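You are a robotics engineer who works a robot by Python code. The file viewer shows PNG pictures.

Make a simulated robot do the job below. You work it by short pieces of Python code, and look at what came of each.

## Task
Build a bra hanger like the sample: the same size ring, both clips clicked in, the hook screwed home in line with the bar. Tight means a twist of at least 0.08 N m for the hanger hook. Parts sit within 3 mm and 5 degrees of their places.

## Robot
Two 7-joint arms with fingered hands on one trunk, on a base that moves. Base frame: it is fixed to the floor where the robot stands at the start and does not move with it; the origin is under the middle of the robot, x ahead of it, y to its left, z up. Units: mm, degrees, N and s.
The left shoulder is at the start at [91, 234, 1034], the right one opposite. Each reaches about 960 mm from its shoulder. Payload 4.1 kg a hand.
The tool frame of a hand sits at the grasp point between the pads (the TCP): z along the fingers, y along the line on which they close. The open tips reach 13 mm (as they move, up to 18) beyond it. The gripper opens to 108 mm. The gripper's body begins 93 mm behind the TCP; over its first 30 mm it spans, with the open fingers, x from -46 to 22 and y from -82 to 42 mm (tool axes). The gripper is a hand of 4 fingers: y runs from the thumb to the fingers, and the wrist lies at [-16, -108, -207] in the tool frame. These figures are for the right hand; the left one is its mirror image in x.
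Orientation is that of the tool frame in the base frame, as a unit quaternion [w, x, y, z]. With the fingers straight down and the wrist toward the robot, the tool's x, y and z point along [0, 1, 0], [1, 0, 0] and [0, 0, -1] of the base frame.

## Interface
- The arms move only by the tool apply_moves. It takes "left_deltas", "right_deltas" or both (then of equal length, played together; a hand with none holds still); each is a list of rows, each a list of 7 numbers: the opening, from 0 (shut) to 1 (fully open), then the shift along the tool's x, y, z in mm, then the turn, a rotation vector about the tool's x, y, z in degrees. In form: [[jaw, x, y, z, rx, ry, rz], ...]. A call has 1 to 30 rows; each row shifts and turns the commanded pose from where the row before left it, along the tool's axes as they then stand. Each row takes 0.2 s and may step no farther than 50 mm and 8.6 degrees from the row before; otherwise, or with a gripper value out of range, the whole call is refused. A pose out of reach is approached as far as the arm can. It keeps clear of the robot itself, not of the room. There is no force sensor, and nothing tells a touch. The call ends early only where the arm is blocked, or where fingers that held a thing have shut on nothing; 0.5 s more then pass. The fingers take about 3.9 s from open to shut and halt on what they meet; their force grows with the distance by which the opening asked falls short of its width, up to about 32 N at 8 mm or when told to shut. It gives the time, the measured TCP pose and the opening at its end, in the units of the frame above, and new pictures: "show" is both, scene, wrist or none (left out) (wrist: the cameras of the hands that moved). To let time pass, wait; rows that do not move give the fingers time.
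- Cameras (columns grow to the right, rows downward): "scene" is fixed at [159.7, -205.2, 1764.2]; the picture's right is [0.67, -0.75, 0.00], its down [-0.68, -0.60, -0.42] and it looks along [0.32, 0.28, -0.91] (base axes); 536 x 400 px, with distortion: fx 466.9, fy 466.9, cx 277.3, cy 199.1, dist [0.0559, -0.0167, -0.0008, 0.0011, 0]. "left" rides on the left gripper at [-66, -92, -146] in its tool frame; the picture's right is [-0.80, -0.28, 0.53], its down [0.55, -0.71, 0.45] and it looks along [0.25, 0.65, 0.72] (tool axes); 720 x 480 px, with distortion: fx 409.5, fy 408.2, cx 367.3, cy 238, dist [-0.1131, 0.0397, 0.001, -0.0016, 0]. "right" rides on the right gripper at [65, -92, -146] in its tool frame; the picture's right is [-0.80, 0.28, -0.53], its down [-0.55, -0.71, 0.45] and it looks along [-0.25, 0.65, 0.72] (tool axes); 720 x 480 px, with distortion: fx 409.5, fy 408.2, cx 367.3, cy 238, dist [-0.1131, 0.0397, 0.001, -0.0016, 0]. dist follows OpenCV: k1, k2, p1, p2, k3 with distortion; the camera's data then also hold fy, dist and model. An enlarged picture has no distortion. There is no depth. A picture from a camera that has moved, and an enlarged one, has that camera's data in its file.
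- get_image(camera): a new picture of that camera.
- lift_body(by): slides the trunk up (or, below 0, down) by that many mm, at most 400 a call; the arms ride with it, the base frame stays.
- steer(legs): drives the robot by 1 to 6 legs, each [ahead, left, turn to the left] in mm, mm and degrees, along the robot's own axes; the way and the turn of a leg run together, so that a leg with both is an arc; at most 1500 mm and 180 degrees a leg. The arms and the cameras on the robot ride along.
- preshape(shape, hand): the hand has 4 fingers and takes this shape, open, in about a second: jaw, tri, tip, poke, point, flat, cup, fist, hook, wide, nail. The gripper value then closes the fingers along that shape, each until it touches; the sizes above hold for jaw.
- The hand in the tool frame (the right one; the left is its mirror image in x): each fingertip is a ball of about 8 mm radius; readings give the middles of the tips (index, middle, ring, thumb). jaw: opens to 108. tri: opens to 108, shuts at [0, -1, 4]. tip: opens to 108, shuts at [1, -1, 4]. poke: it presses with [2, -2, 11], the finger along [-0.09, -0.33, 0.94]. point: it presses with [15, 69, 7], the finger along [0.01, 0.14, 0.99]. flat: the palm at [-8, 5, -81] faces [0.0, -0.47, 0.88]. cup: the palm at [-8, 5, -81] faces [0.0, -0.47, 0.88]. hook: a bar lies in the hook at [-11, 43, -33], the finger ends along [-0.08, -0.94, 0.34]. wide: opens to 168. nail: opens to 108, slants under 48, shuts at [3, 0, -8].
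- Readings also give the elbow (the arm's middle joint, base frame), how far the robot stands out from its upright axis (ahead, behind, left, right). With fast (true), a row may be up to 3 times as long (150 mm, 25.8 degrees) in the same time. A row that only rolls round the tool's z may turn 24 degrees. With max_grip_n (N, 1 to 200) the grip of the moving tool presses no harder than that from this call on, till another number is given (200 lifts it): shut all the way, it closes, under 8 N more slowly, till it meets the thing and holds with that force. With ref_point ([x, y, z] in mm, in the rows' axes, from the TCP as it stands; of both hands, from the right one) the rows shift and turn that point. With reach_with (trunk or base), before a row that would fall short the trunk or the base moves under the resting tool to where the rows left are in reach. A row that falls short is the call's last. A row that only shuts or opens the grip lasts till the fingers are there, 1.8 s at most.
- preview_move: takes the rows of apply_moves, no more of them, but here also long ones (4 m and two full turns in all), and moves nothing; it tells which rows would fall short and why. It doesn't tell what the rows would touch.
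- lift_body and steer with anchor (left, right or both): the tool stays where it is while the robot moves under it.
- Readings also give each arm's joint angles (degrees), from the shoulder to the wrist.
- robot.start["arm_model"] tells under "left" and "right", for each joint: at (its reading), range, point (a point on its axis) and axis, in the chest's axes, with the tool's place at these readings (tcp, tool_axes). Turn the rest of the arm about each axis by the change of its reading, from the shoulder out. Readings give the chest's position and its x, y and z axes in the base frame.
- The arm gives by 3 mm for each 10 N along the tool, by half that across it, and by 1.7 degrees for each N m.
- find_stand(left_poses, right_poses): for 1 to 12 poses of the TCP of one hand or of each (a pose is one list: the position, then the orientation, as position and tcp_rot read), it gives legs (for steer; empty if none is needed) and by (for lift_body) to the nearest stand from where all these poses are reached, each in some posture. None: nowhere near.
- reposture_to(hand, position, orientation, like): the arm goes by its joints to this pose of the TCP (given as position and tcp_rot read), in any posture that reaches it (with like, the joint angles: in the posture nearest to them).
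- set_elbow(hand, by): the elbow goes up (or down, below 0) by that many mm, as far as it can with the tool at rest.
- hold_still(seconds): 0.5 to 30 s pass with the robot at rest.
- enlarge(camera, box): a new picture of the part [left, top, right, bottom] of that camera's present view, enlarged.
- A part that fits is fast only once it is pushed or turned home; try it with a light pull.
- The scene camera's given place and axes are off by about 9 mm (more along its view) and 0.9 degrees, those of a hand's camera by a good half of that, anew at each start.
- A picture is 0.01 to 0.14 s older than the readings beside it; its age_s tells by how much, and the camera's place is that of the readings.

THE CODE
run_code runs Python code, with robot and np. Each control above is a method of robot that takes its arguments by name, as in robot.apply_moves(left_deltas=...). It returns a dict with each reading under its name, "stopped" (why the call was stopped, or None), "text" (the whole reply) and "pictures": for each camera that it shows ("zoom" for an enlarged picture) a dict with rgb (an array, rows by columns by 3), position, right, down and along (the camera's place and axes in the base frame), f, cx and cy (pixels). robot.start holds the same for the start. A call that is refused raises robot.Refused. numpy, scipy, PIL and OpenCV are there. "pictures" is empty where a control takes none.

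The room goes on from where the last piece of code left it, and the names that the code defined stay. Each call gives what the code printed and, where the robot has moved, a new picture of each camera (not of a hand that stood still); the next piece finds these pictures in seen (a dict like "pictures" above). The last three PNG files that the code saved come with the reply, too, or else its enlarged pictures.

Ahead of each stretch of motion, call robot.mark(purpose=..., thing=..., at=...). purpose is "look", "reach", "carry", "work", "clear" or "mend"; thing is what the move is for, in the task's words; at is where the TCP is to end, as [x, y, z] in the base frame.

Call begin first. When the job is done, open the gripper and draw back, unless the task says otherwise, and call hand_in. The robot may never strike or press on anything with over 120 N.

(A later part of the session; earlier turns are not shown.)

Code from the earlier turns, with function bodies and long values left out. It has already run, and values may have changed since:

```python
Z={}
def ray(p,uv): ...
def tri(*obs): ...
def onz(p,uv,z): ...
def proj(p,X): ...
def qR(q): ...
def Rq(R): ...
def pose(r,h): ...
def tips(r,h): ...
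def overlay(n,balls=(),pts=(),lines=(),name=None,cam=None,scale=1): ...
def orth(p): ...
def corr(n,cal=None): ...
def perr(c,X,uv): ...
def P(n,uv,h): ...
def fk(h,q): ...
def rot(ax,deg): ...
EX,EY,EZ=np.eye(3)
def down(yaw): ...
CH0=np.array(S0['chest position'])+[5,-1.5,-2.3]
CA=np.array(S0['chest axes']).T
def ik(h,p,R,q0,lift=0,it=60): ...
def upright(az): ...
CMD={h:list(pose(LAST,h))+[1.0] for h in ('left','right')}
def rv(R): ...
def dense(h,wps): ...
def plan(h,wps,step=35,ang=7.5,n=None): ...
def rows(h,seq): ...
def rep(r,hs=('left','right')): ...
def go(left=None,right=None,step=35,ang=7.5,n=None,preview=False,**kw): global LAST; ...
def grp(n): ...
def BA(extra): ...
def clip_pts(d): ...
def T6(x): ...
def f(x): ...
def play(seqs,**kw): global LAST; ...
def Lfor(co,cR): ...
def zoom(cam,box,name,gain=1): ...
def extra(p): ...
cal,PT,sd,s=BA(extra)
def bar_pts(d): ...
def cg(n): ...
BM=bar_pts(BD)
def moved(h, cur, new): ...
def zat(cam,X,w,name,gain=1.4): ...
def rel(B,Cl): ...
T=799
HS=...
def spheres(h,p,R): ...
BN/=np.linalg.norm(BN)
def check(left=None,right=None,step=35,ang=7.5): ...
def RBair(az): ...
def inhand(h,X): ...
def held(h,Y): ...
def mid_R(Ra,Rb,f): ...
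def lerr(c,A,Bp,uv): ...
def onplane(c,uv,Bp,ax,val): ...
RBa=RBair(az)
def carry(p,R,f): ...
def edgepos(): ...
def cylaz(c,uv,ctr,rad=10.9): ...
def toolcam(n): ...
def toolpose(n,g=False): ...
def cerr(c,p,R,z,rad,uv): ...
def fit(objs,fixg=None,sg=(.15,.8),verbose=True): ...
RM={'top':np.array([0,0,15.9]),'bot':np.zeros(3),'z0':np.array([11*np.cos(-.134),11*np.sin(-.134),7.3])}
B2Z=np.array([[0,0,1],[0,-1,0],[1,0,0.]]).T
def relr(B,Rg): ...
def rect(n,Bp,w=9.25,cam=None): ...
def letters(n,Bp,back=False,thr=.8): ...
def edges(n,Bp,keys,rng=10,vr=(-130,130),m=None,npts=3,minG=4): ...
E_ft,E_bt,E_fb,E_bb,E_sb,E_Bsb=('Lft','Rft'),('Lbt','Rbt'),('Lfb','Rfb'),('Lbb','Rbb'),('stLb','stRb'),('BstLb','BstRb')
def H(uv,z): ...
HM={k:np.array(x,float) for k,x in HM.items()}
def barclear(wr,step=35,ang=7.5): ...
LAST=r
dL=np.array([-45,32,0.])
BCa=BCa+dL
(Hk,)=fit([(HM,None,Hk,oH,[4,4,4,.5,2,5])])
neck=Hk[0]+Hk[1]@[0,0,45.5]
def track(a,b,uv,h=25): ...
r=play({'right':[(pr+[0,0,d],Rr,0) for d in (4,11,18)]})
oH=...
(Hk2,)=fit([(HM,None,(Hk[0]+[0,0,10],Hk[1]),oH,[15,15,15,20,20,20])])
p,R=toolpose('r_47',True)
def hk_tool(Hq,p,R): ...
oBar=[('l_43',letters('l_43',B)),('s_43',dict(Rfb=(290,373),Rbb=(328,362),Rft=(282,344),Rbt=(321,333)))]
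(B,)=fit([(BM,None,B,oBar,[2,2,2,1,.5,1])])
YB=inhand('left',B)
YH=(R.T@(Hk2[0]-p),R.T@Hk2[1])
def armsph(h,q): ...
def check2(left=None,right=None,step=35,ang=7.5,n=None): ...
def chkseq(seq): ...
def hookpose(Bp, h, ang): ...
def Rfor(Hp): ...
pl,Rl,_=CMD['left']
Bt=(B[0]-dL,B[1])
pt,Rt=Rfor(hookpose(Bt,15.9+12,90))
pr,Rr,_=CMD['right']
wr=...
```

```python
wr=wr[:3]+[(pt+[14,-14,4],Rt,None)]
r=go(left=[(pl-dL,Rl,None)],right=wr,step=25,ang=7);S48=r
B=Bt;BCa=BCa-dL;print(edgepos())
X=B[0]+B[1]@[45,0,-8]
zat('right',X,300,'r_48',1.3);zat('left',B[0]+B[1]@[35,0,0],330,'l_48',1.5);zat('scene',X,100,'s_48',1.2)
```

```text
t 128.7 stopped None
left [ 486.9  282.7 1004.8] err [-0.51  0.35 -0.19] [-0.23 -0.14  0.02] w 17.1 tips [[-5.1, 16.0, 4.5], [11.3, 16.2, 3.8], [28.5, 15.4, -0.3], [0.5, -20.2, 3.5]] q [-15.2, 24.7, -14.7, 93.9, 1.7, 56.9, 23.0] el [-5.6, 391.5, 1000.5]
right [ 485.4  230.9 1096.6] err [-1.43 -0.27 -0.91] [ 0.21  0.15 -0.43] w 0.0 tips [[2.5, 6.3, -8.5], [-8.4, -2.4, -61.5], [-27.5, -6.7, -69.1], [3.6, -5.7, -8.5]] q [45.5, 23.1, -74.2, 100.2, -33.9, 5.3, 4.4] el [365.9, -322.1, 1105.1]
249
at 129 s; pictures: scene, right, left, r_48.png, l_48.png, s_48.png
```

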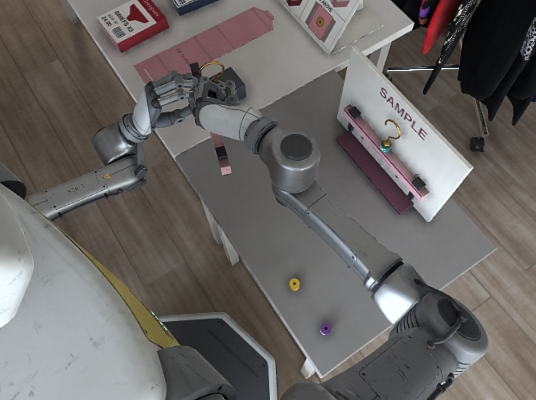

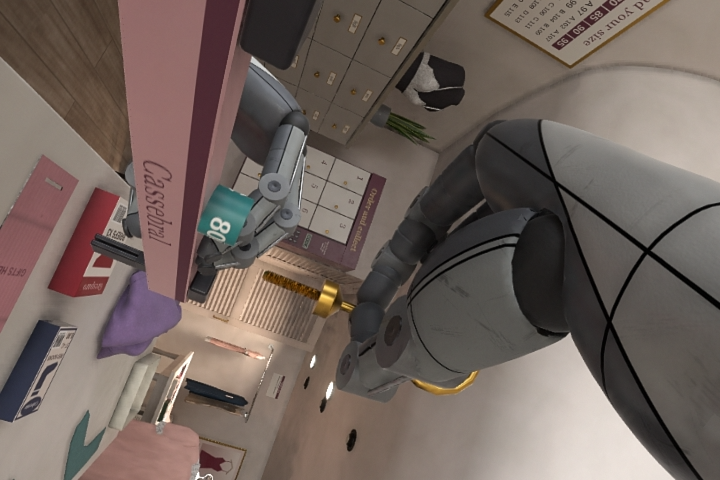

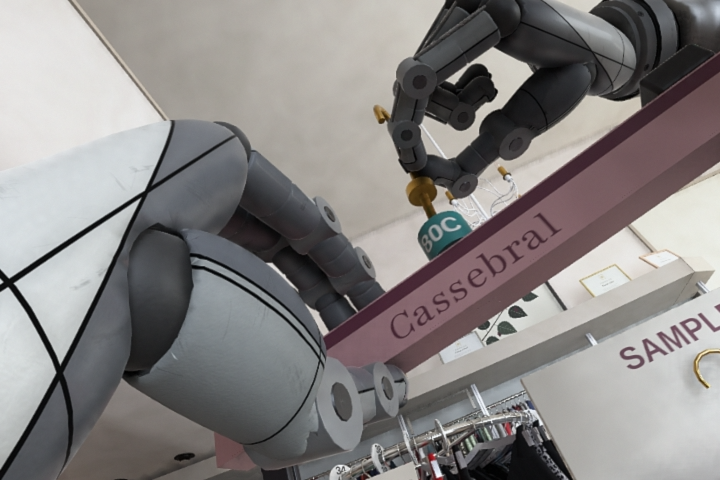

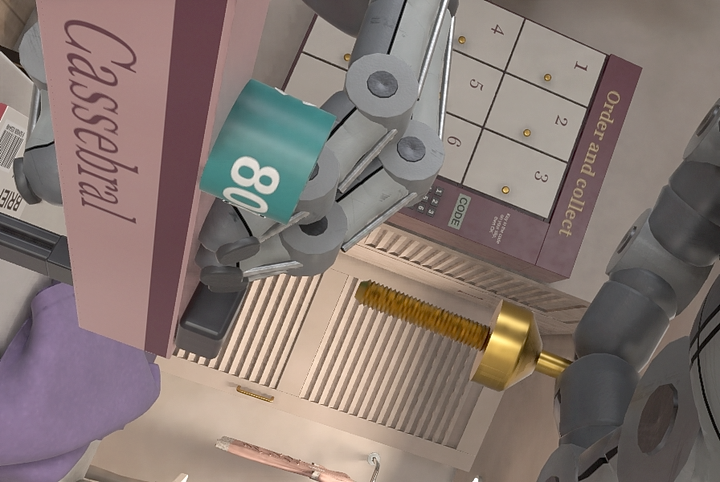

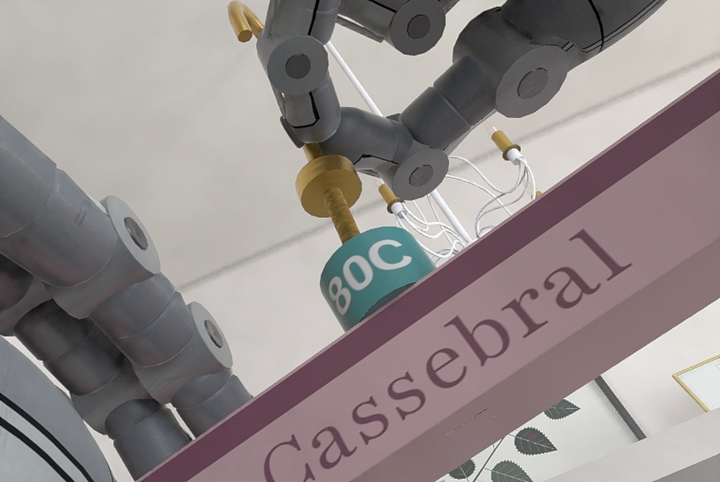

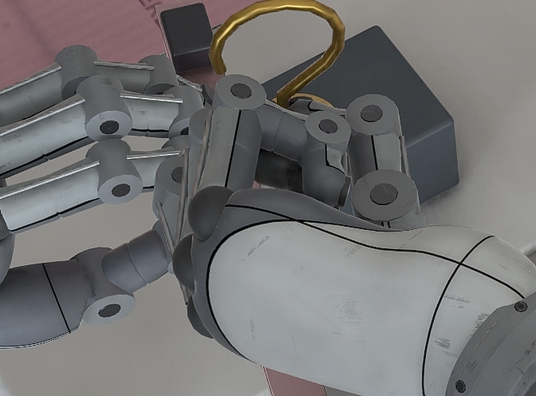

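```python
Z['r_48w']=seen['right']
oH=[('r_48',{'tip':(356,291),('circ',24.3,7.65):[(502,300),(470,380)],('circ',30.5,7.65):[(533,312),(501,391)],('tip','c0'):[(485,339),(560,366)]}),
('l_48',{'c0':(331,191),('circ',24.3,7.65):[(301,203),(361,182),(330,169)],('circ',30.5,7.65):[(325,155),(296,180)],('tip','c0'):[(350,237),(312,150)],'end':(245,36)}),
('s_48',{'end':(220,72),('elb','k1'):[(303,78)],('k2','k3'):[(339,38)],('k4','k5'):[(318,9)],('k6','k7'):[(268,6)],('k8','k9'):[(229,26)]})]
oR=[('r_48',{('circ',15.9,11):[(336,115),(287,222),(311,170)],('circ',0,11):[(251,80),(200,188)]}),('l_48',{('circ',15.9,11):[(320,284),(333,254),(355,236),(390,226)],('circ',0,11):[(362,319),(390,293),(416,283)]})]
oBar=[('l_48',letters('l_48',B)),('r_48',{**letters('r_48',B,True),'BstLt':(167,357),'BstLb':(143,351)})]
(B,)=fit([(BM,None,B,oBar,[2,2,2,1,.5,1])],verbose=False)
oBar=[('l_48',{**letters('l_48',B),**edges('l_48',B,[E_ft,E_sb,E_bb])}),('r_48',{**letters('r_48',B,True),'BstLt':(167,357),'BstLb':(143,351),**edges('r_48',B,[E_Bsb,E_bb])}),('r_48w',edges('r_48w',B,[E_Bsb,E_bb],rng=5,vr=(-120,-30)))]
print([list(o[1]) for o in oBar])
(B,Rg,Hk)=fit([(BM,None,B,oBar,[2,2,2,1,1,1]),(RM,None,(B[0]+B[1]@[12.9,-.3,0],B[1]@B2Z),oR,[2,2,2,1,1,1]),(HM,None,held('right',YH),oH,[5,5,5,8,8,8])])
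def relh(B,Hk):
    M=B[1].T@Hk[1];print('hook tip (up,left,front)',B[1].T@(Hk[0]-B[0])-[12.9,0,0],'lean left,front',np.degrees(M[1:,2]),'open side angle',round(float(np.degrees(np.arctan2(M[2,0],M[1,0]))),1))
relr(B,Rg);relh(B,Hk);hk_tool(Hk,*toolpose('r_48',True))
```

```text
[['x17', 'x6', 'x-6', 'x-17', 'x-29', ('Lft', 'Rft'), ('stLb', 'stRb'), ('Lbb', 'Rbb')], ['y29', 'y17', 'y6', 'y-6', 'y-17', 'y-29', 'BstLt', 'BstLb', ('BstLb', 'BstRb'), ('Lbb', 'Rbb')], [('BstLb', 'BstRb'), ('Lbb', 'Rbb')]]
  resid r_48 tip [ 0.87 -0.1 ]
  resid l_48 c0 [0.09 0.68]
  resid l_48 ('circ', 24.3, 7.65) [-0.35 -0.27 -0.47]
  resid l_48 end [-0.2  -0.53]
  resid s_48 end [-0.03 -0.81]
  resid s_48 ('k2', 'k3') [-0.53]
  groups {'l[328.  299.9 911.8]': array([ 0.07, -0.12,  0.04, -1.32, -0.76,  0.23]), 'r[ 452.2   58.2 1043.9]': array([ 0.07, -0.2 , -0.04, -0.52, -0.54, -1.44])}
bar vs level [ 3.38  0.38 -1.01] [0.55 0.78 3.34]
in bar (up,left,front) [-0.15 -0.33  0.43] [ 0.04 -1.17  0.  ]
hook tip (up,left,front) [ 32.55   1.46 -16.61] lean left,front [-7.62 -1.94] open side angle 88.7
tip in tool [46.7  -2.17  8.67] axis [-0.97  0.08 -0.22] loop side [ 0.11  0.99 -0.12] pinch at 45.5 [ 2.5   1.44 -1.42]
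at 129 s; pictures: none, as the robot has not moved
```

```python
HM['tip']=np.array([0,0,-0.7])
Ht=hookpose(B,15.9+4,95);Ht=(Ht[0]+B[1]@[0,-.2,.2],Ht[1])
pn,Rn=moved('right',Hk,Ht);YH=inhand('right',Hk);YB=inhand('left',B)
r=go(right=[(pn,Rn,None)],step=6,ang=3);S49=r
print(edgepos())
def views(k,h=32,wr_=200,wl_=260):
    zat('right',B[0]+B[1]@[h,0,0],wr_,'r_%s'%k,1.3);zat('left',B[0]+B[1]@[h-5,0,0],wl_,'l_%s'%k,1.5);zat('scene',B[0]+B[1]@[80,0,0],90,'s_%s'%k,1.2)
views(49,34,230)
```

```text
t 130.2 stopped None
right [ 471.9  243.7 1085.9] err [-0.78 -0.57  0.83] [-0.09  0.01 -0.02] w 0.0 tips [[2.5, 6.3, -8.5], [-8.4, -2.4, -61.5], [-27.5, -6.7, -69.1], [3.6, -5.7, -8.5]] q [56.2, 24.3, -82.3, 98.6, -30.1, 7.9, 10.5] el [409.5, -314.7, 1161.4]
249
at 130 s; pictures: scene, right, r_49.png, l_49.png, s_49.png
```

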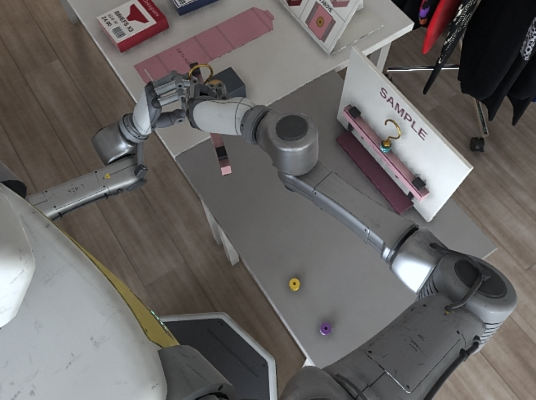

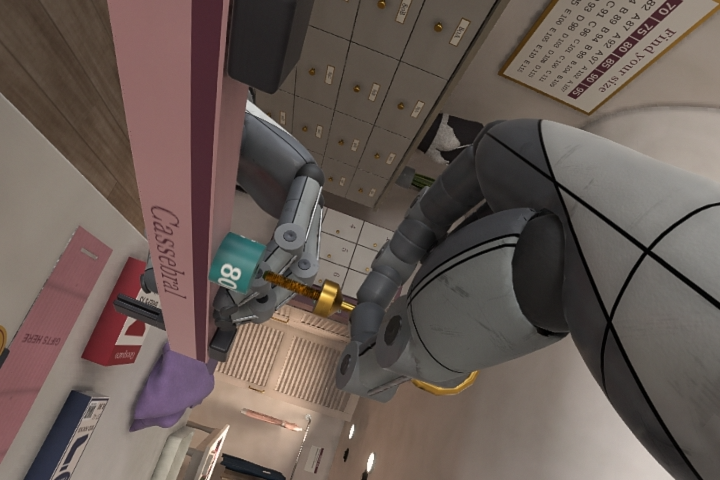

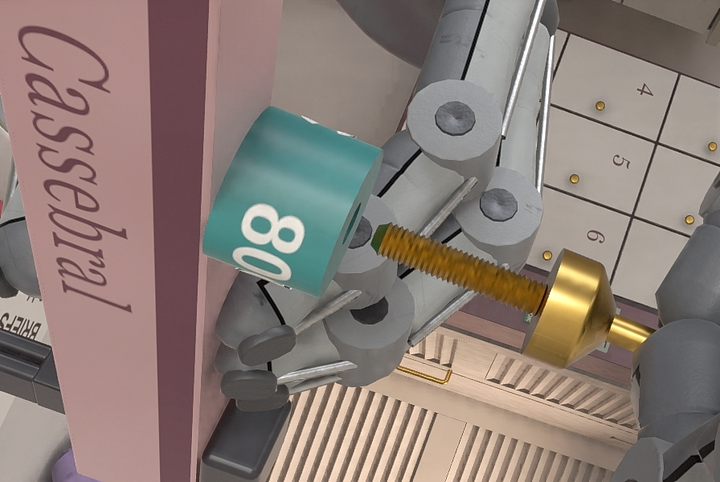

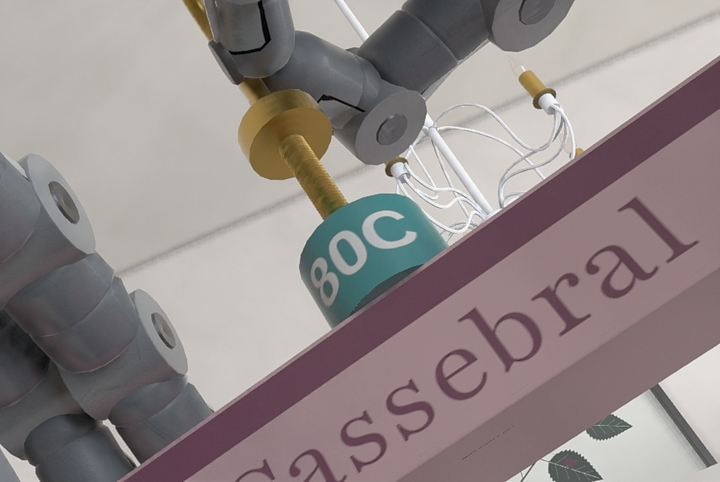

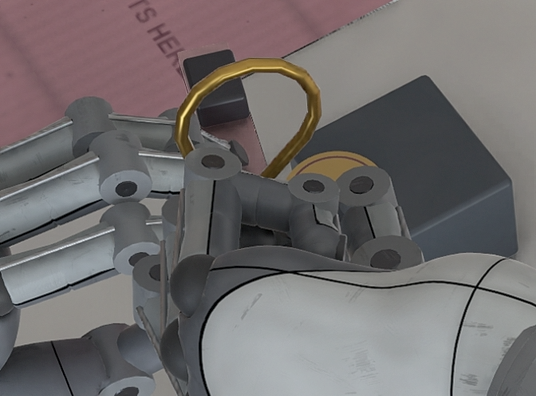

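```python
def barobs(names,B):
    ob=[]
    for n in names:
        c=cg(n);o=B[1].T@(c['position']-B[0]);ob.append((n,letters(n,B,o[2]<0) if abs(o[2])>25 else {}))
    (B1,)=fit([(BM,None,B,ob,[2,2,2,.7,.5,1.5])],verbose=False);ob2=[]
    for n in names:
        c=cg(n);o=B1[1].T@(c['position']-B1[0]);back=o[2]<0
        ks=([E_Bsb,E_bb] if back else [E_sb]+([E_ft,E_bb] if o[0]<-13 else [E_fb,E_bt])) if abs(o[2])>25 else [E_ft,E_bt]
        ob2.append((n,{**(letters(n,B1,back) if abs(o[2])>25 else {}),**edges(n,B1,ks,vr=(-95,130 if n[0]=='l' or back else 30))}))
    return ob2,B1
oBar,B=barobs(['l_49','r_49'],B)
oH=[('r_49',{'tip':(373,238),('circ',24.3,7.65):[(564,249),(522,352)],('circ',30.5,7.65):[(604,265),(563,368)],('tip','c0'):[(541,299),(645,337)]}),
('l_49',{'c0':(292,145),('circ',24.3,7.65):[(252,160),(331,133),(287,112)],('circ',30.5,7.65):[(285,90),(238,130)],('tip','c0'):[(335,209),(252,89),(194,5)]}),
('s_49',{('elb','k1'):[(280,162)],('k2','k3'):[(314,108)],('k4','k5'):[(295,73)],('k6','k7'):[(240,68)],('k8','k9'):[(193,99)]})]
oR=[('r_49',{'top':(352,224),('circ',15.9,11):[(381,148),(319,296)],('circ',0,11):[(272,106),(204,252),(226,175)]}),('l_49',{('circ',15.9,11):[(300,265),(315,230),(345,206),(388,194)],('circ',0,11):[(355,311),(388,279),(421,266)]})]
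(B,Rg,Hk)=fit([(BM,None,B,oBar,[2,2,2,1,1,1]),(RM,None,(B[0]+B[1]@[12.9,-.3,0],B[1]@B2Z),oR,[2,2,2,1,1,1]),(HM,None,held('right',YH),oH,[5,5,5,8,8,8])])
relr(B,Rg);relh(B,Hk);print('ring top',B[1].T@(Rg[0]+Rg[1]@RM['top']-B[0]))
```

```text
groups {'l[328.1 299.9 911.8]': array([ 0.05, -0.03,  0.02, -0.69, -0.71,  0.83]), 'r[ 458.2   62.5 1056.3]': array([ 0.01, -0.18,  0.02, -1.67, -0.13, -1.55])}
bar vs level [ 3.33 -0.06 -2.02] [0.64 1.25 3.47]
in bar (up,left,front) [-0.16 -0.35  0.47] [ 0.11 -1.31 -0.25]
hook tip (up,left,front) [19.84 -0.23  0.24] lean left,front [0.13 1.36] open side angle 93.9
ring top [28.64 -0.42  0.84]
at 130 s; pictures: none, as the robot has not moved
```

```python
pr,Rr,_=CMD['right'];YH=inhand('right',Hk);axh=B[1]@np.array([1,0,0.02]);axh/=np.linalg.norm(axh);p0=pr+B[1]@[0,0,0.35]
robot.mark(purpose='work',thing='hook',at=[float(x) for x in p0-22*axh])
r=play({'right':[(p0-d*axh,Rr,0) for d in (1,3,6,10,14,17)]});S50=r
print(edgepos());views(50,34,230)
```

```text
t 132.0 stopped None
right [ 470.8  243.9 1067.8] err [-1.02  0.32 -0.3 ] [ 0.07 -0.09  0.04] w 0.0 tips [[2.5, 6.3, -8.5], [-8.4, -2.4, -61.5], [-27.5, -6.7, -69.1], [3.6, -5.7, -8.5]] q [53.8, 23.5, -81.9, 96.9, -30.7, 9.1, 8.7] el [399.9, -311.9, 1144.6]
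249
at 132 s; pictures: scene, right, r_50.png, l_50.png, s_50.png
```

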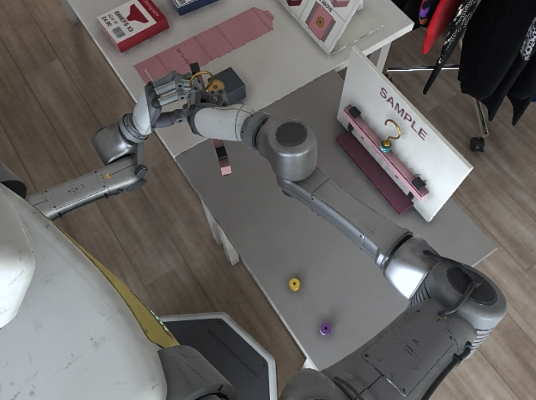

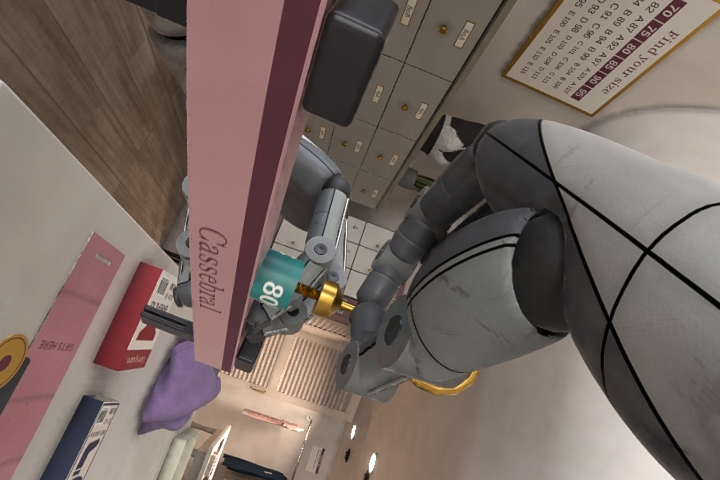

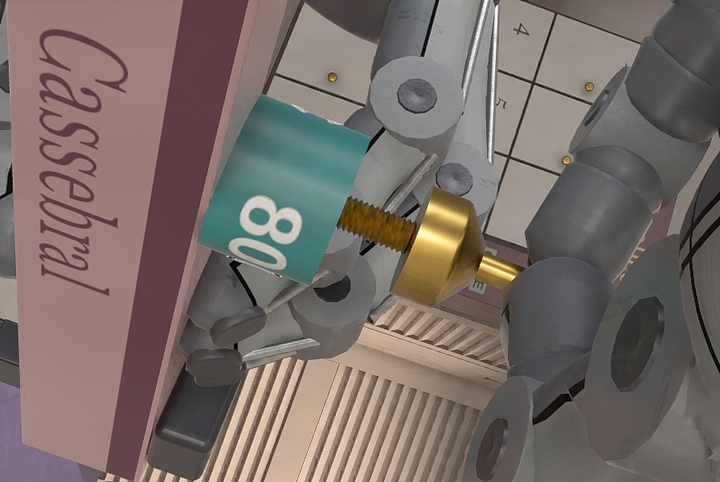

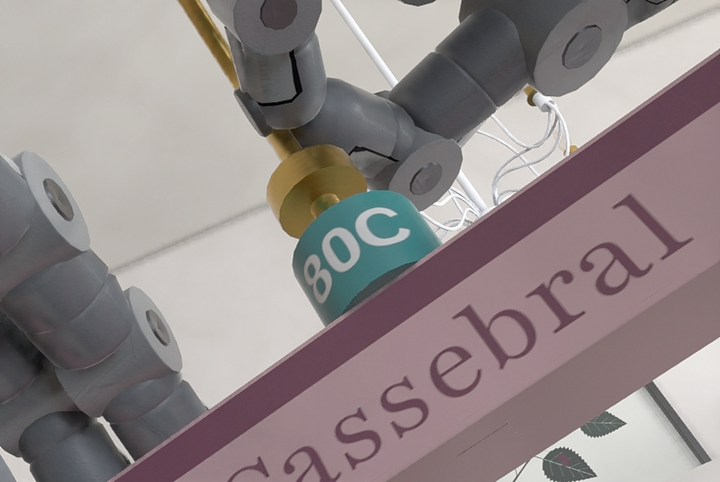

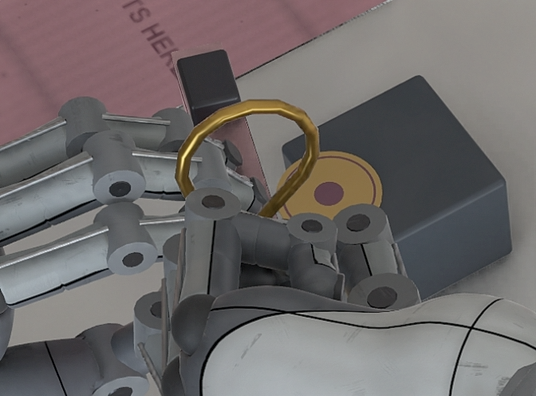

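```python
pr,Rr,_=CMD['right']
r=play({'right':[(pr-d*axh,Rr,0) for d in (1.5,3,4,5)]});S51=r
print(edgepos());views(51,34,230)
```

```text
t 133.3 stopped None
right [ 470.7  243.5 1062.3] err [-0.96  0.17 -0.81] [-0.01  0.05  0.03] w 0.0 tips [[2.5, 6.3, -8.5], [-8.4, -2.4, -61.5], [-27.5, -6.7, -69.1], [3.6, -5.7, -8.5]] q [53.1, 23.3, -81.8, 96.4, -30.9, 9.4, 8.1] el [397.3, -310.9, 1142.3]
147
at 133 s; pictures: scene, right, r_51.png, l_51.png, s_51.png
```

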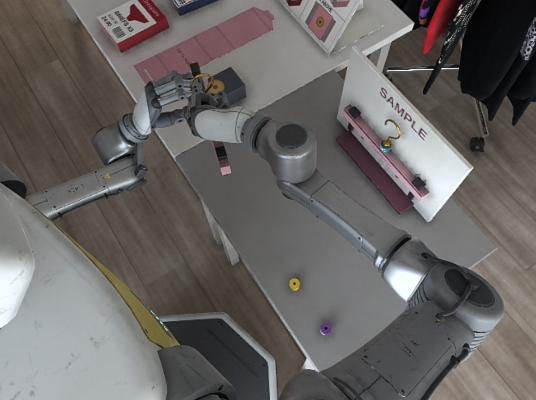

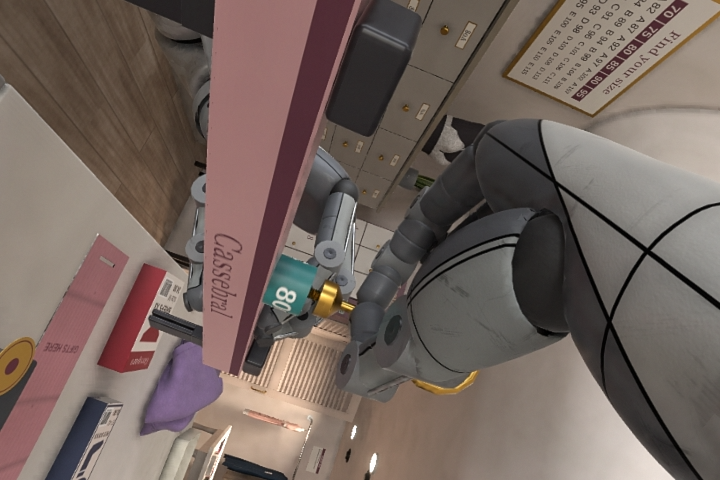

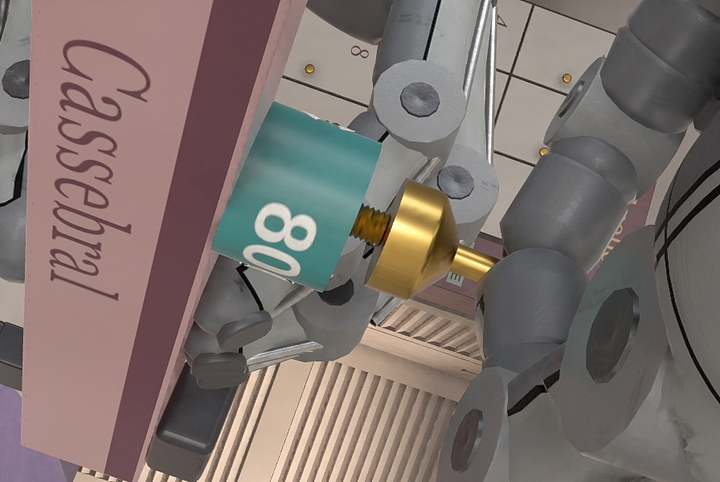

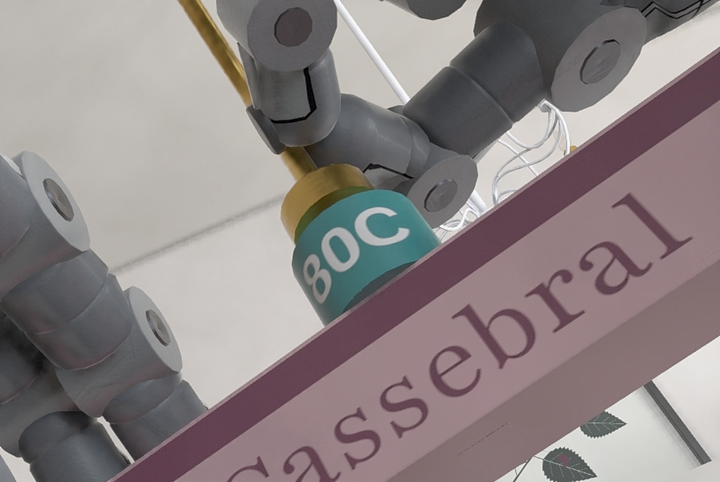

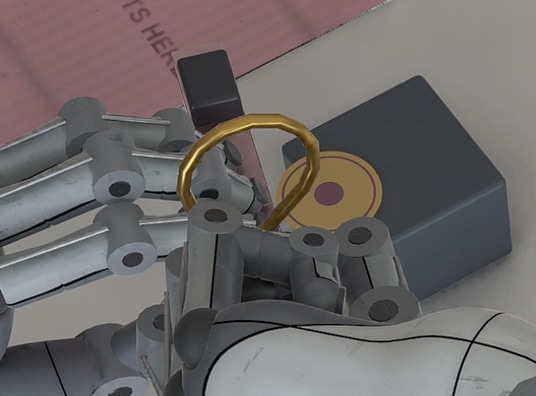

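```python
LB_=[330,140,600,320];zoom('left',LB_,'l_ref')
def barshift():
    Z['l_now']=robot.enlarge(camera='left',box=LB_)['pictures']['zoom'];out=[]
    for v_ in (25,-30):
        uv=proj(corr('l_ref'),B[0]+B[1]@[-4,v_,9.25])[0].round().astype(int);uv=(int(np.clip(uv[0],42,677)),int(np.clip(uv[1],42,437)));q=track('l_ref','l_now',uv,40);out.append((q[0]-uv[0],q[1]-uv[1]))
    return out
pr,Rr,_=CMD['right']
r=play({'right':[(pr-d*axh,Rr,0) for d in (1.2,2.5)]});S52=r
print(barshift());views(52,34,230)
```

```text
t 134.2 stopped None
right [ 470.1  243.8 1060.8] err [-1.48  0.6   0.18] [ 0.17 -0.14 -0.08] w 0.0 tips [[2.5, 6.3, -8.5], [-8.4, -2.4, -61.5], [-27.5, -6.7, -69.1], [3.6, -5.7, -8.5]] q [52.8, 23.1, -81.8, 96.2, -30.9, 9.7, 7.9] el [396.0, -311.2, 1141.8]
[(0, 1), (0, 0)]
at 134 s; pictures: scene, r_52.png, l_52.png, s_52.png
```

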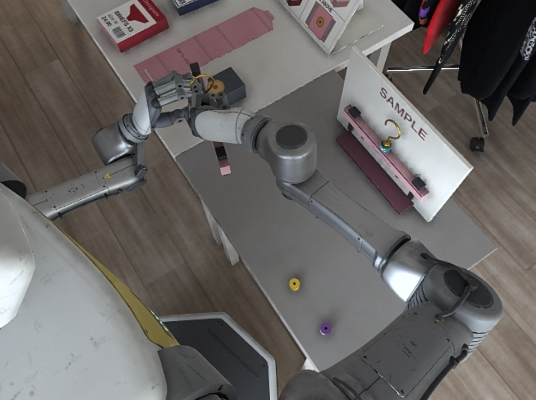

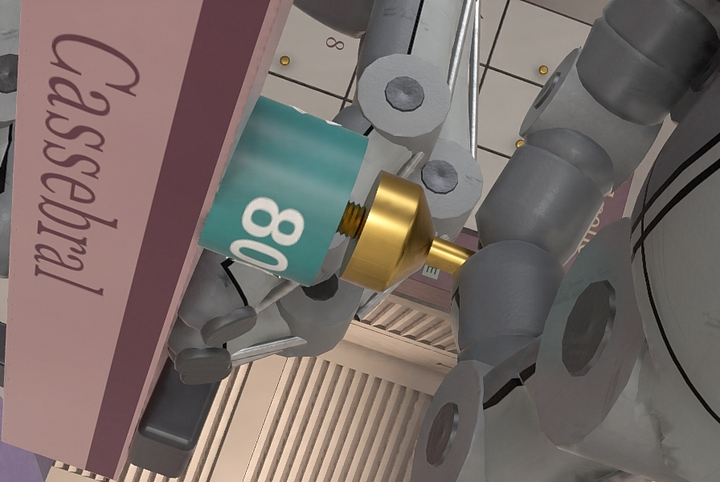

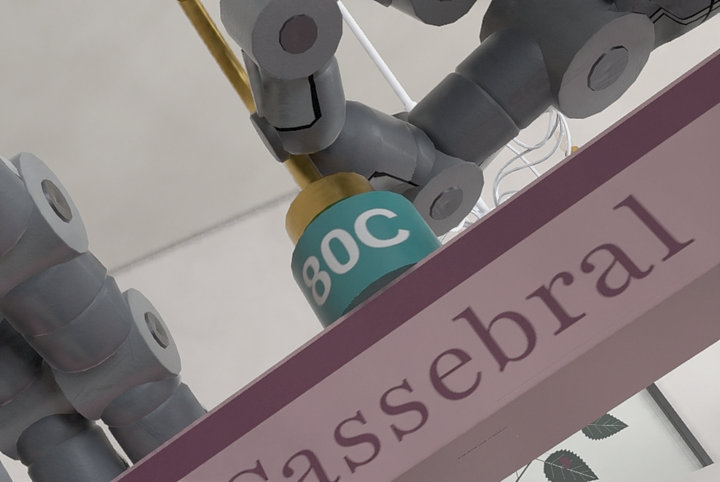

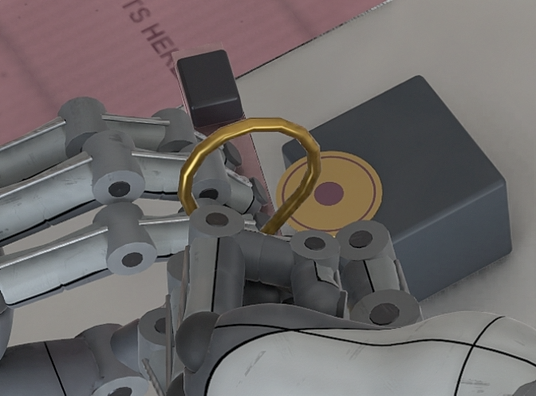

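```python
def arc(p,R,ctr,axis,angs,drops,j=0):
    return [(ctr+rot(axis,a)@(p-ctr)-d*axis,rot(axis,a)@R,j) for a,d in zip(angs,drops)]
pr,Rr,_=CMD['right'];ctr=held('right',YH)[0]
sq=arc(pr,Rr,ctr,axh,[0,-5,-12,-20,-28,-36,-43,-48],[1,1.2,1.3,1.3,1.35,1.4,1.4,1.45])
chkseq({'left':[tuple(CMD['left'])]*len(sq),'right':sq})
pv=robot.preview_move(right_deltas=rows('right',sq))['text'];print(pv);assert 'every row' in pv
r=play({'right':sq});S53=r
print(barshift());views(53,34,230)
```

```text
hands / hand-bar / arm-bar / joint margin / board / table
[[ 21  20  18  16  14  13  12  12]
 [ 18  18  18  18  18  18  18  18]
 [ 75  68  59  52  50  53  61  69]
 [ 46  45  42  39  37  37  33  30]
 [209 217 227 230 227 230 240 252]
 [191 192 192 192 193 193 193 192]]
[ 46.   7. -89. 105. -34. -61.   4.]
every row is in reach
right fingertips at the last pose, as now bent (base frame): [[462.0, 246.0, 1059.0], [415.0, 228.0, 1084.0], [414.0, 224.0, 1103.0], [463.0, 233.0, 1058.0]]
t 136.3 stopped None
right [ 471.6  240.3 1058.7] err [-0.92 -0.92 -0.54] [ 0.4  -0.18  0.1 ] w 0.0 tips [[2.5, 6.3, -8.5], [-8.4, -2.4, -61.5], [-27.5, -6.7, -69.1], [1.5, -7.8, -9.9]] q [48.6, 8.4, -91.4, 105.4, -34.4, -62.4, 8.0] el [366.9, -225.1, 1090.7]
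[(2, 1), (4, 5)]
at 136 s; pictures: scene, right, left, r_53.png, l_53.png, s_53.png
```

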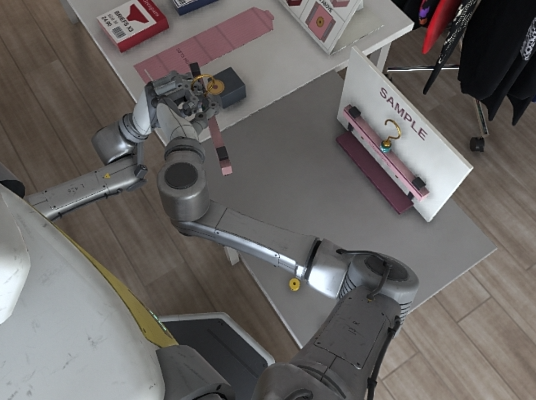

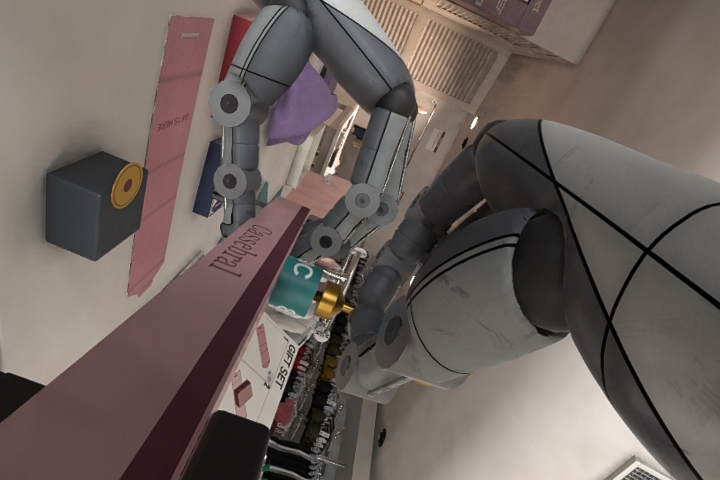

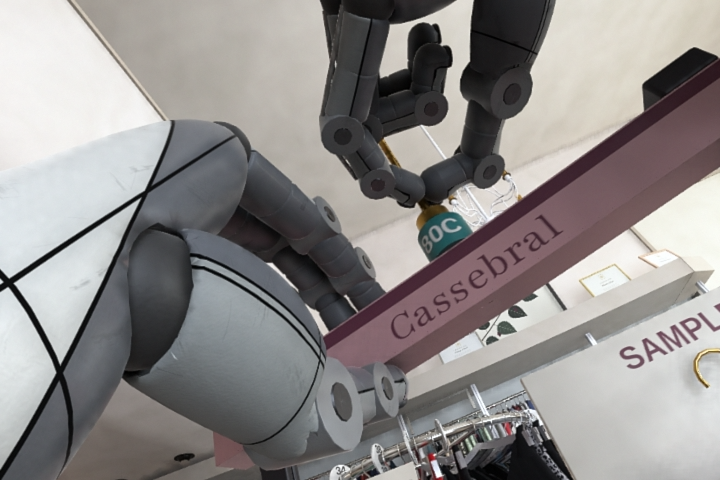

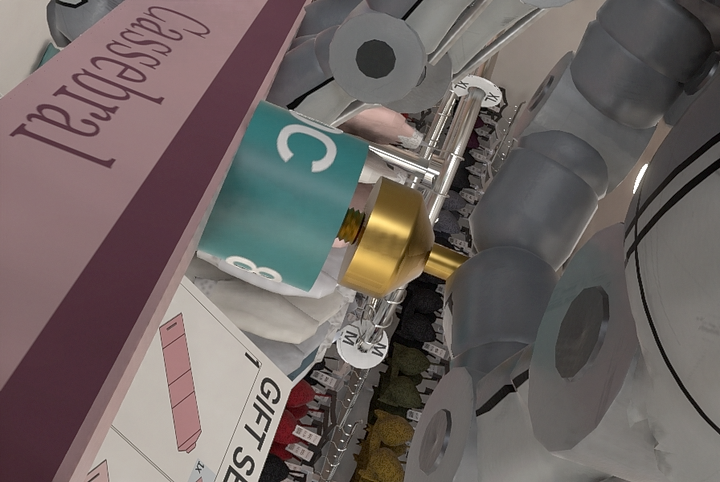

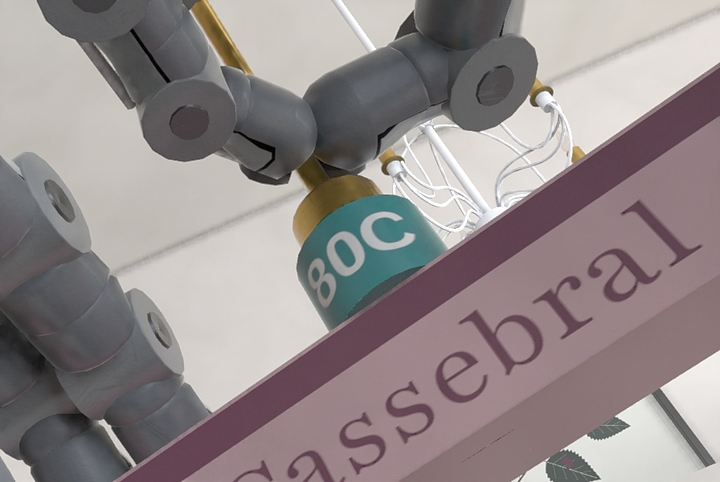

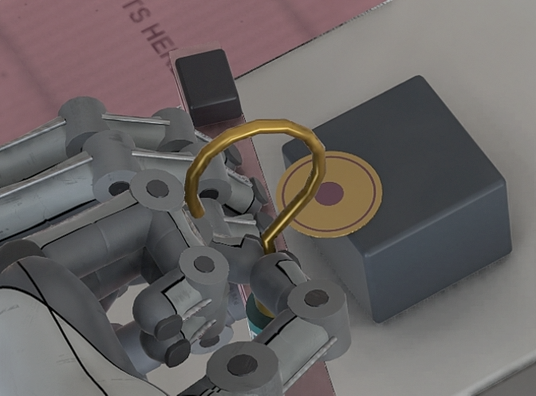

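```python
pr,Rr,_=CMD['right'];bk=-Rr[:,2]*[1,1,0];bk/=np.linalg.norm(bk)
robot.mark(purpose='clear',thing='hook',at=[float(x) for x in pr+28*bk])
r=play({'right':[(pr+0.5*axh,Rr,0),(pr+0.5*axh,Rr,0.2)]})
print(barshift());views(54,34,230)
```

```text
t 138.2 stopped None
right [ 472.   240.5 1058.7] err [-0.53 -0.74 -1.03] [ 0.38 -0.18 -0.06] w 21.1 tips [[1.7, 17.8, -8.1], [-8.1, -4.0, -52.2], [-27.6, -8.0, -60.0], [-0.8, -19.7, -8.7]] q [48.6, 8.4, -91.4, 105.3, -34.3, -62.4, 7.9] el [365.9, -226.3, 1091.7]
[(1, 0), (2, 2)]
at 138 s; pictures: scene, right, left, r_54.png, l_54.png, s_54.png
```

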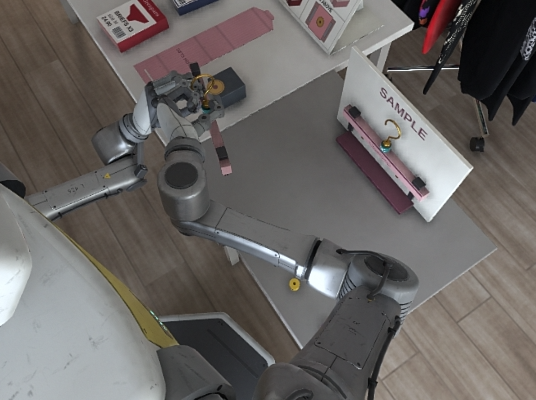

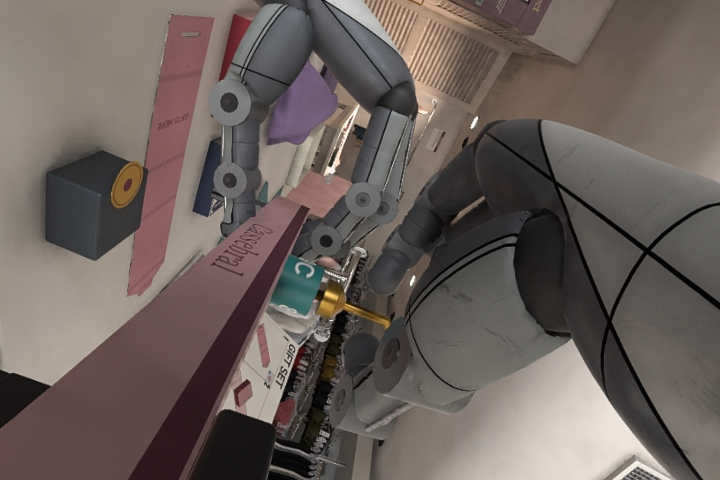

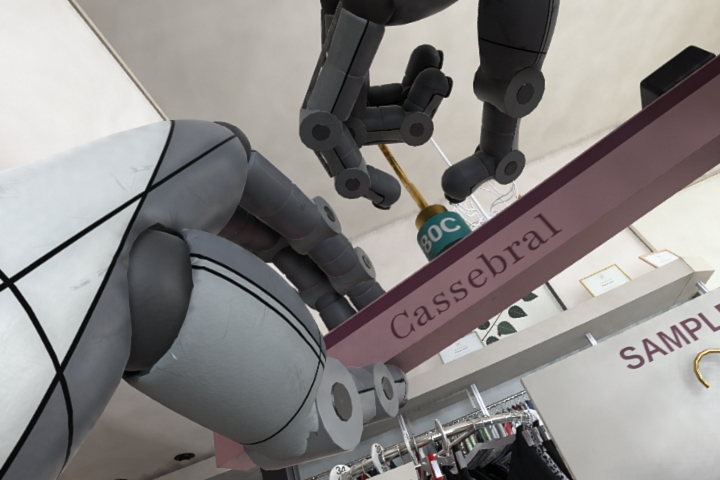

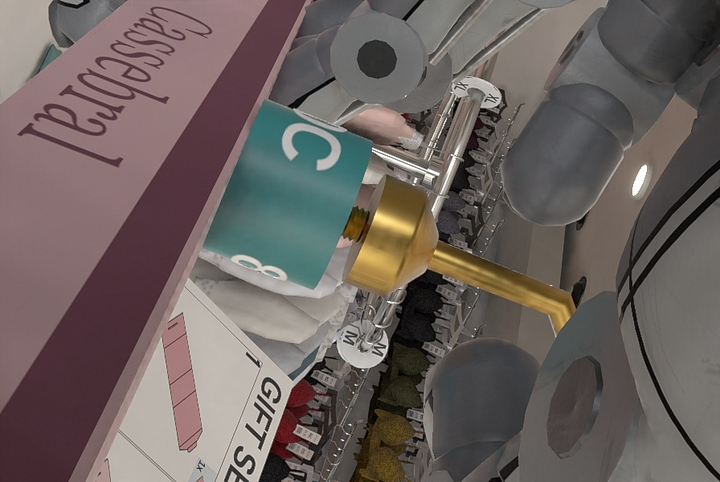

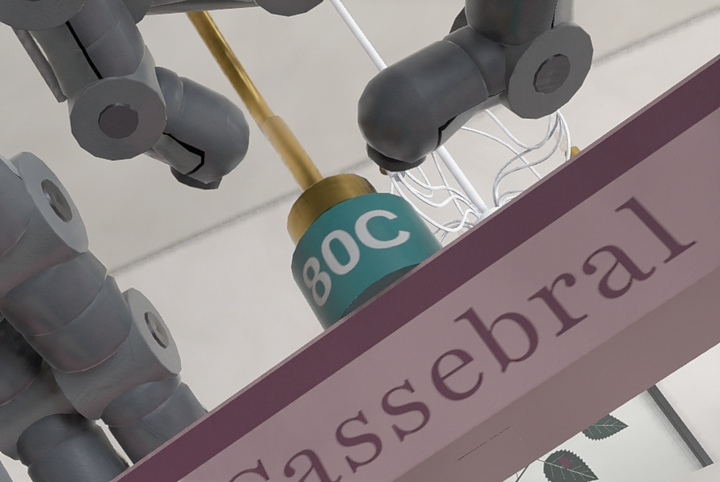

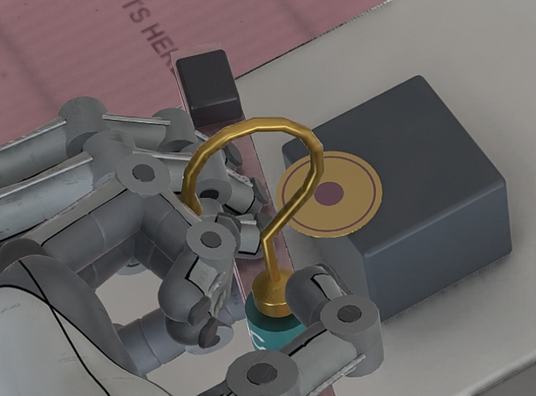

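```python
oBar,B=barobs(['l_54','r_54'],B)
oH=[('r_54',{'elb':(565,309),('circ',24.3,7.65):[(384,176),(343,281)],('circ',30.5,7.65):[(426,191),(387,296)],('tip','c0'):[(356,224),(440,257)]}),
('l_54',{('circ',30.5,7.65):[(336,174),(287,216)],('tip','c0'):[(313,183),(274,126)],('elb','k1'):[(240,77)]}),
('s_54',{'elb':(266,237),('elb','k1'):[(295,203)],('k2','k3'):[(317,165)],('k4','k5'):[(300,131)],('k6','k7'):[(247,127)],('k8','k9'):[(200,157)]})]
oR=[('r_54',{('circ',15.9,11):[(373,140),(316,291)],('circ',0,11):[(266,99),(204,247)]}),('l_54',{('circ',15.9,11):[(292,264),(307,229),(337,205),(380,193)]})]
(B,Rg,Hk)=fit([(BM,None,B,oBar,[2,2,2,1,1,1]),(RM,None,(B[0]+B[1]@[12.9,-.3,0],B[1]@B2Z),oR,[2,2,2,1,1,1]),(HM,None,hookpose(B,-5.3,75),oH,[3,3,3,4,4,30])])
relr(B,Rg);relh(B,Hk)
def gap(Rg,Hk): return float((Rg[1].T@(Hk[0]+Hk[1]@HM['c0']-Rg[0]))[2]-15.9)
print('gap',gap(Rg,Hk))
def topgrasp(Hk,psi,lift=0):
    z=-Hk[1][:,2];y=Hk[1][:,1];y=y*np.sign(y@rot(EZ,psi)@EX);R=np.stack([np.cross(y,z),y,z],1)
    return Hk[0]+Hk[1]@[0,0,101.2+lift]-R@[0,-0.5,3.6],R
pg,Rgp=topgrasp(Hk,45,28);print(pg,np.degrees(np.arctan2(Rgp[1,1],Rgp[0,1])))
pr,Rr,j=CMD['right'];YB=inhand('left',B)
wr=[(pr+34*bk+[0,0,2],Rr,None),(pr+46*bk+[0,0,50],mid_R(Rr,Rgp,.45),None),(pg+26*bk,mid_R(Rr,Rgp,.9),None),(pg,Rgp,None)]
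check2(None,wr,22,7)
lp=Hk[0]+np.array([HM[k] for k in HM])@Hk[1].T
print('loop',[int((np.linalg.norm(spheres('right',p,R)[0][:,None]-lp[None],axis=2)-HS[:,3:]).min()) for p,R,_ in plan('right',wr,22,7)])
go(right=wr,step=22,ang=7,preview=True)
```

```text
resid r_54 elb [-0.42 -0.61]
  groups {'l[328.1 300.  911.8]': array([ 0.1 , -0.09, -0.06, -1.34, -1.4 , -0.06]), 'r[ 328.3  128.5 1029.1]': array([ 0.08, -0.06, -0.03, -0.75, -0.27,  0.4 ])}
bar vs level [ 3.61 -0.09 -0.91] [0.53 1.46 3.29]
in bar (up,left,front) [0.23 0.1  0.79] [-0.02 -0.93  0.13]
hook tip (up,left,front) [-4.6   0.19  0.38] lean left,front [-0.16  0.6 ] open side angle 94.0
gap 3.5591681507208204
[ 473.04  245.37 1146.28] 63.3447778919466
hands / hand-bar / arm-bar / joint margin / board / table
[[ 17  25  29  31  36  42  50  58  64  71  77  81  83  84  84  84]
 [ 19  25  30  35  42  52  63  72  79  87  93  98 100 100  99 100]
 [ 84 100 110 124 137 147 155 159 163 169 181 197 212 223 231 236]
 [ 30  30  29  27  25  22  20  18  17  17  17  19  22  26  30  32]
 [249 260 270 279 286 290 291 288 279 263 245 230 221 221 225 232]
 [193 195 194 188 184 185 190 200 215 236 262 292 323 350 353 352]]
[ 75.   9. -64. 107.  54. -79.  45.]
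loop [12, 20, 20, 18, 14, 11, 11, 13, 14, 18, 20, 22, 23, 23, 21, 25]
16 every row is in reach
right fingertips at the last pose, as now bent (base frame): [[479.0, 262.0, 1153.0], [480.0, 239.0, 1198.0], [496.0, 228.0, 1206.0], [464.0, 228.0, 1156.0]]
at 138 s; pictures: scene
```

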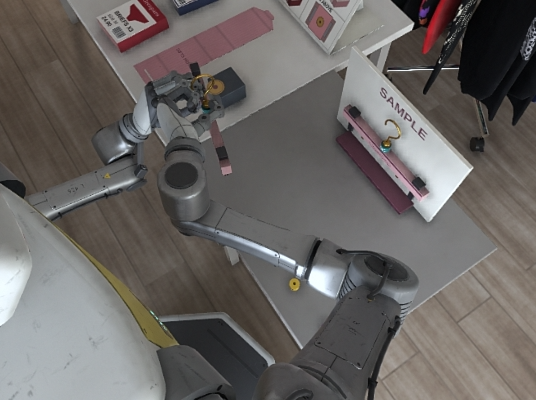

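```python
robot.mark(purpose='reach',thing='hook',at=[float(x) for x in topgrasp(Hk,45)[0]])
r=go(right=wr,step=22,ang=7)
r=robot.preshape(shape='tri',hand='right');LAST=r;CMD['right'][2]=1
pg,Rgp=topgrasp(Hk,45,16)
r=go(right=[(pg,Rgp,0.24)],n=14);S55=r
print(barshift())
def views2(k):
    zat('right',B[0]+B[1]@[75,0,0],300,'r_%s'%k,1.3);zat('left',B[0]+B[1]@[45,0,0],390,'l_%s'%k,1.5);zat('scene',B[0]+B[1]@[80,0,0],100,'s_%s'%k,1.2)
views2(55)
```

```text
t 142.1 stopped None
right [ 473.   244.8 1146.2] err [-0.04 -0.57 -0.08] [ 0.29 -0.11 -0.03] w 21.1 tips [[1.7, 17.8, -8.1], [-8.1, -4.0, -52.2], [-26.8, -7.4, -60.7], [-0.8, -19.7, -8.7]] q [69.1, 4.9, -58.3, 107.7, 49.4, -86.3, 39.7] el [438.6, -167.2, 1215.3]
t 148.0 stopped None
right [ 471.5  243.6 1132.9] err [-1.05 -1.3  -1.4 ] [ 0.23  0.14 -0.17] w 27.0 tips [[10.0, 19.9, 3.6], [-8.1, 20.9, 3.6], [-26.8, -7.4, -60.7], [-0.7, -21.9, 2.6]] q [70.2, 6.6, -61.7, 107.8, 50.0, -82.7, 41.6] el [444.8, -175.4, 1222.1]
[(1, 0), (2, 2)]
at 148 s; pictures: scene, right, r_55.png, l_55.png, s_55.png
```

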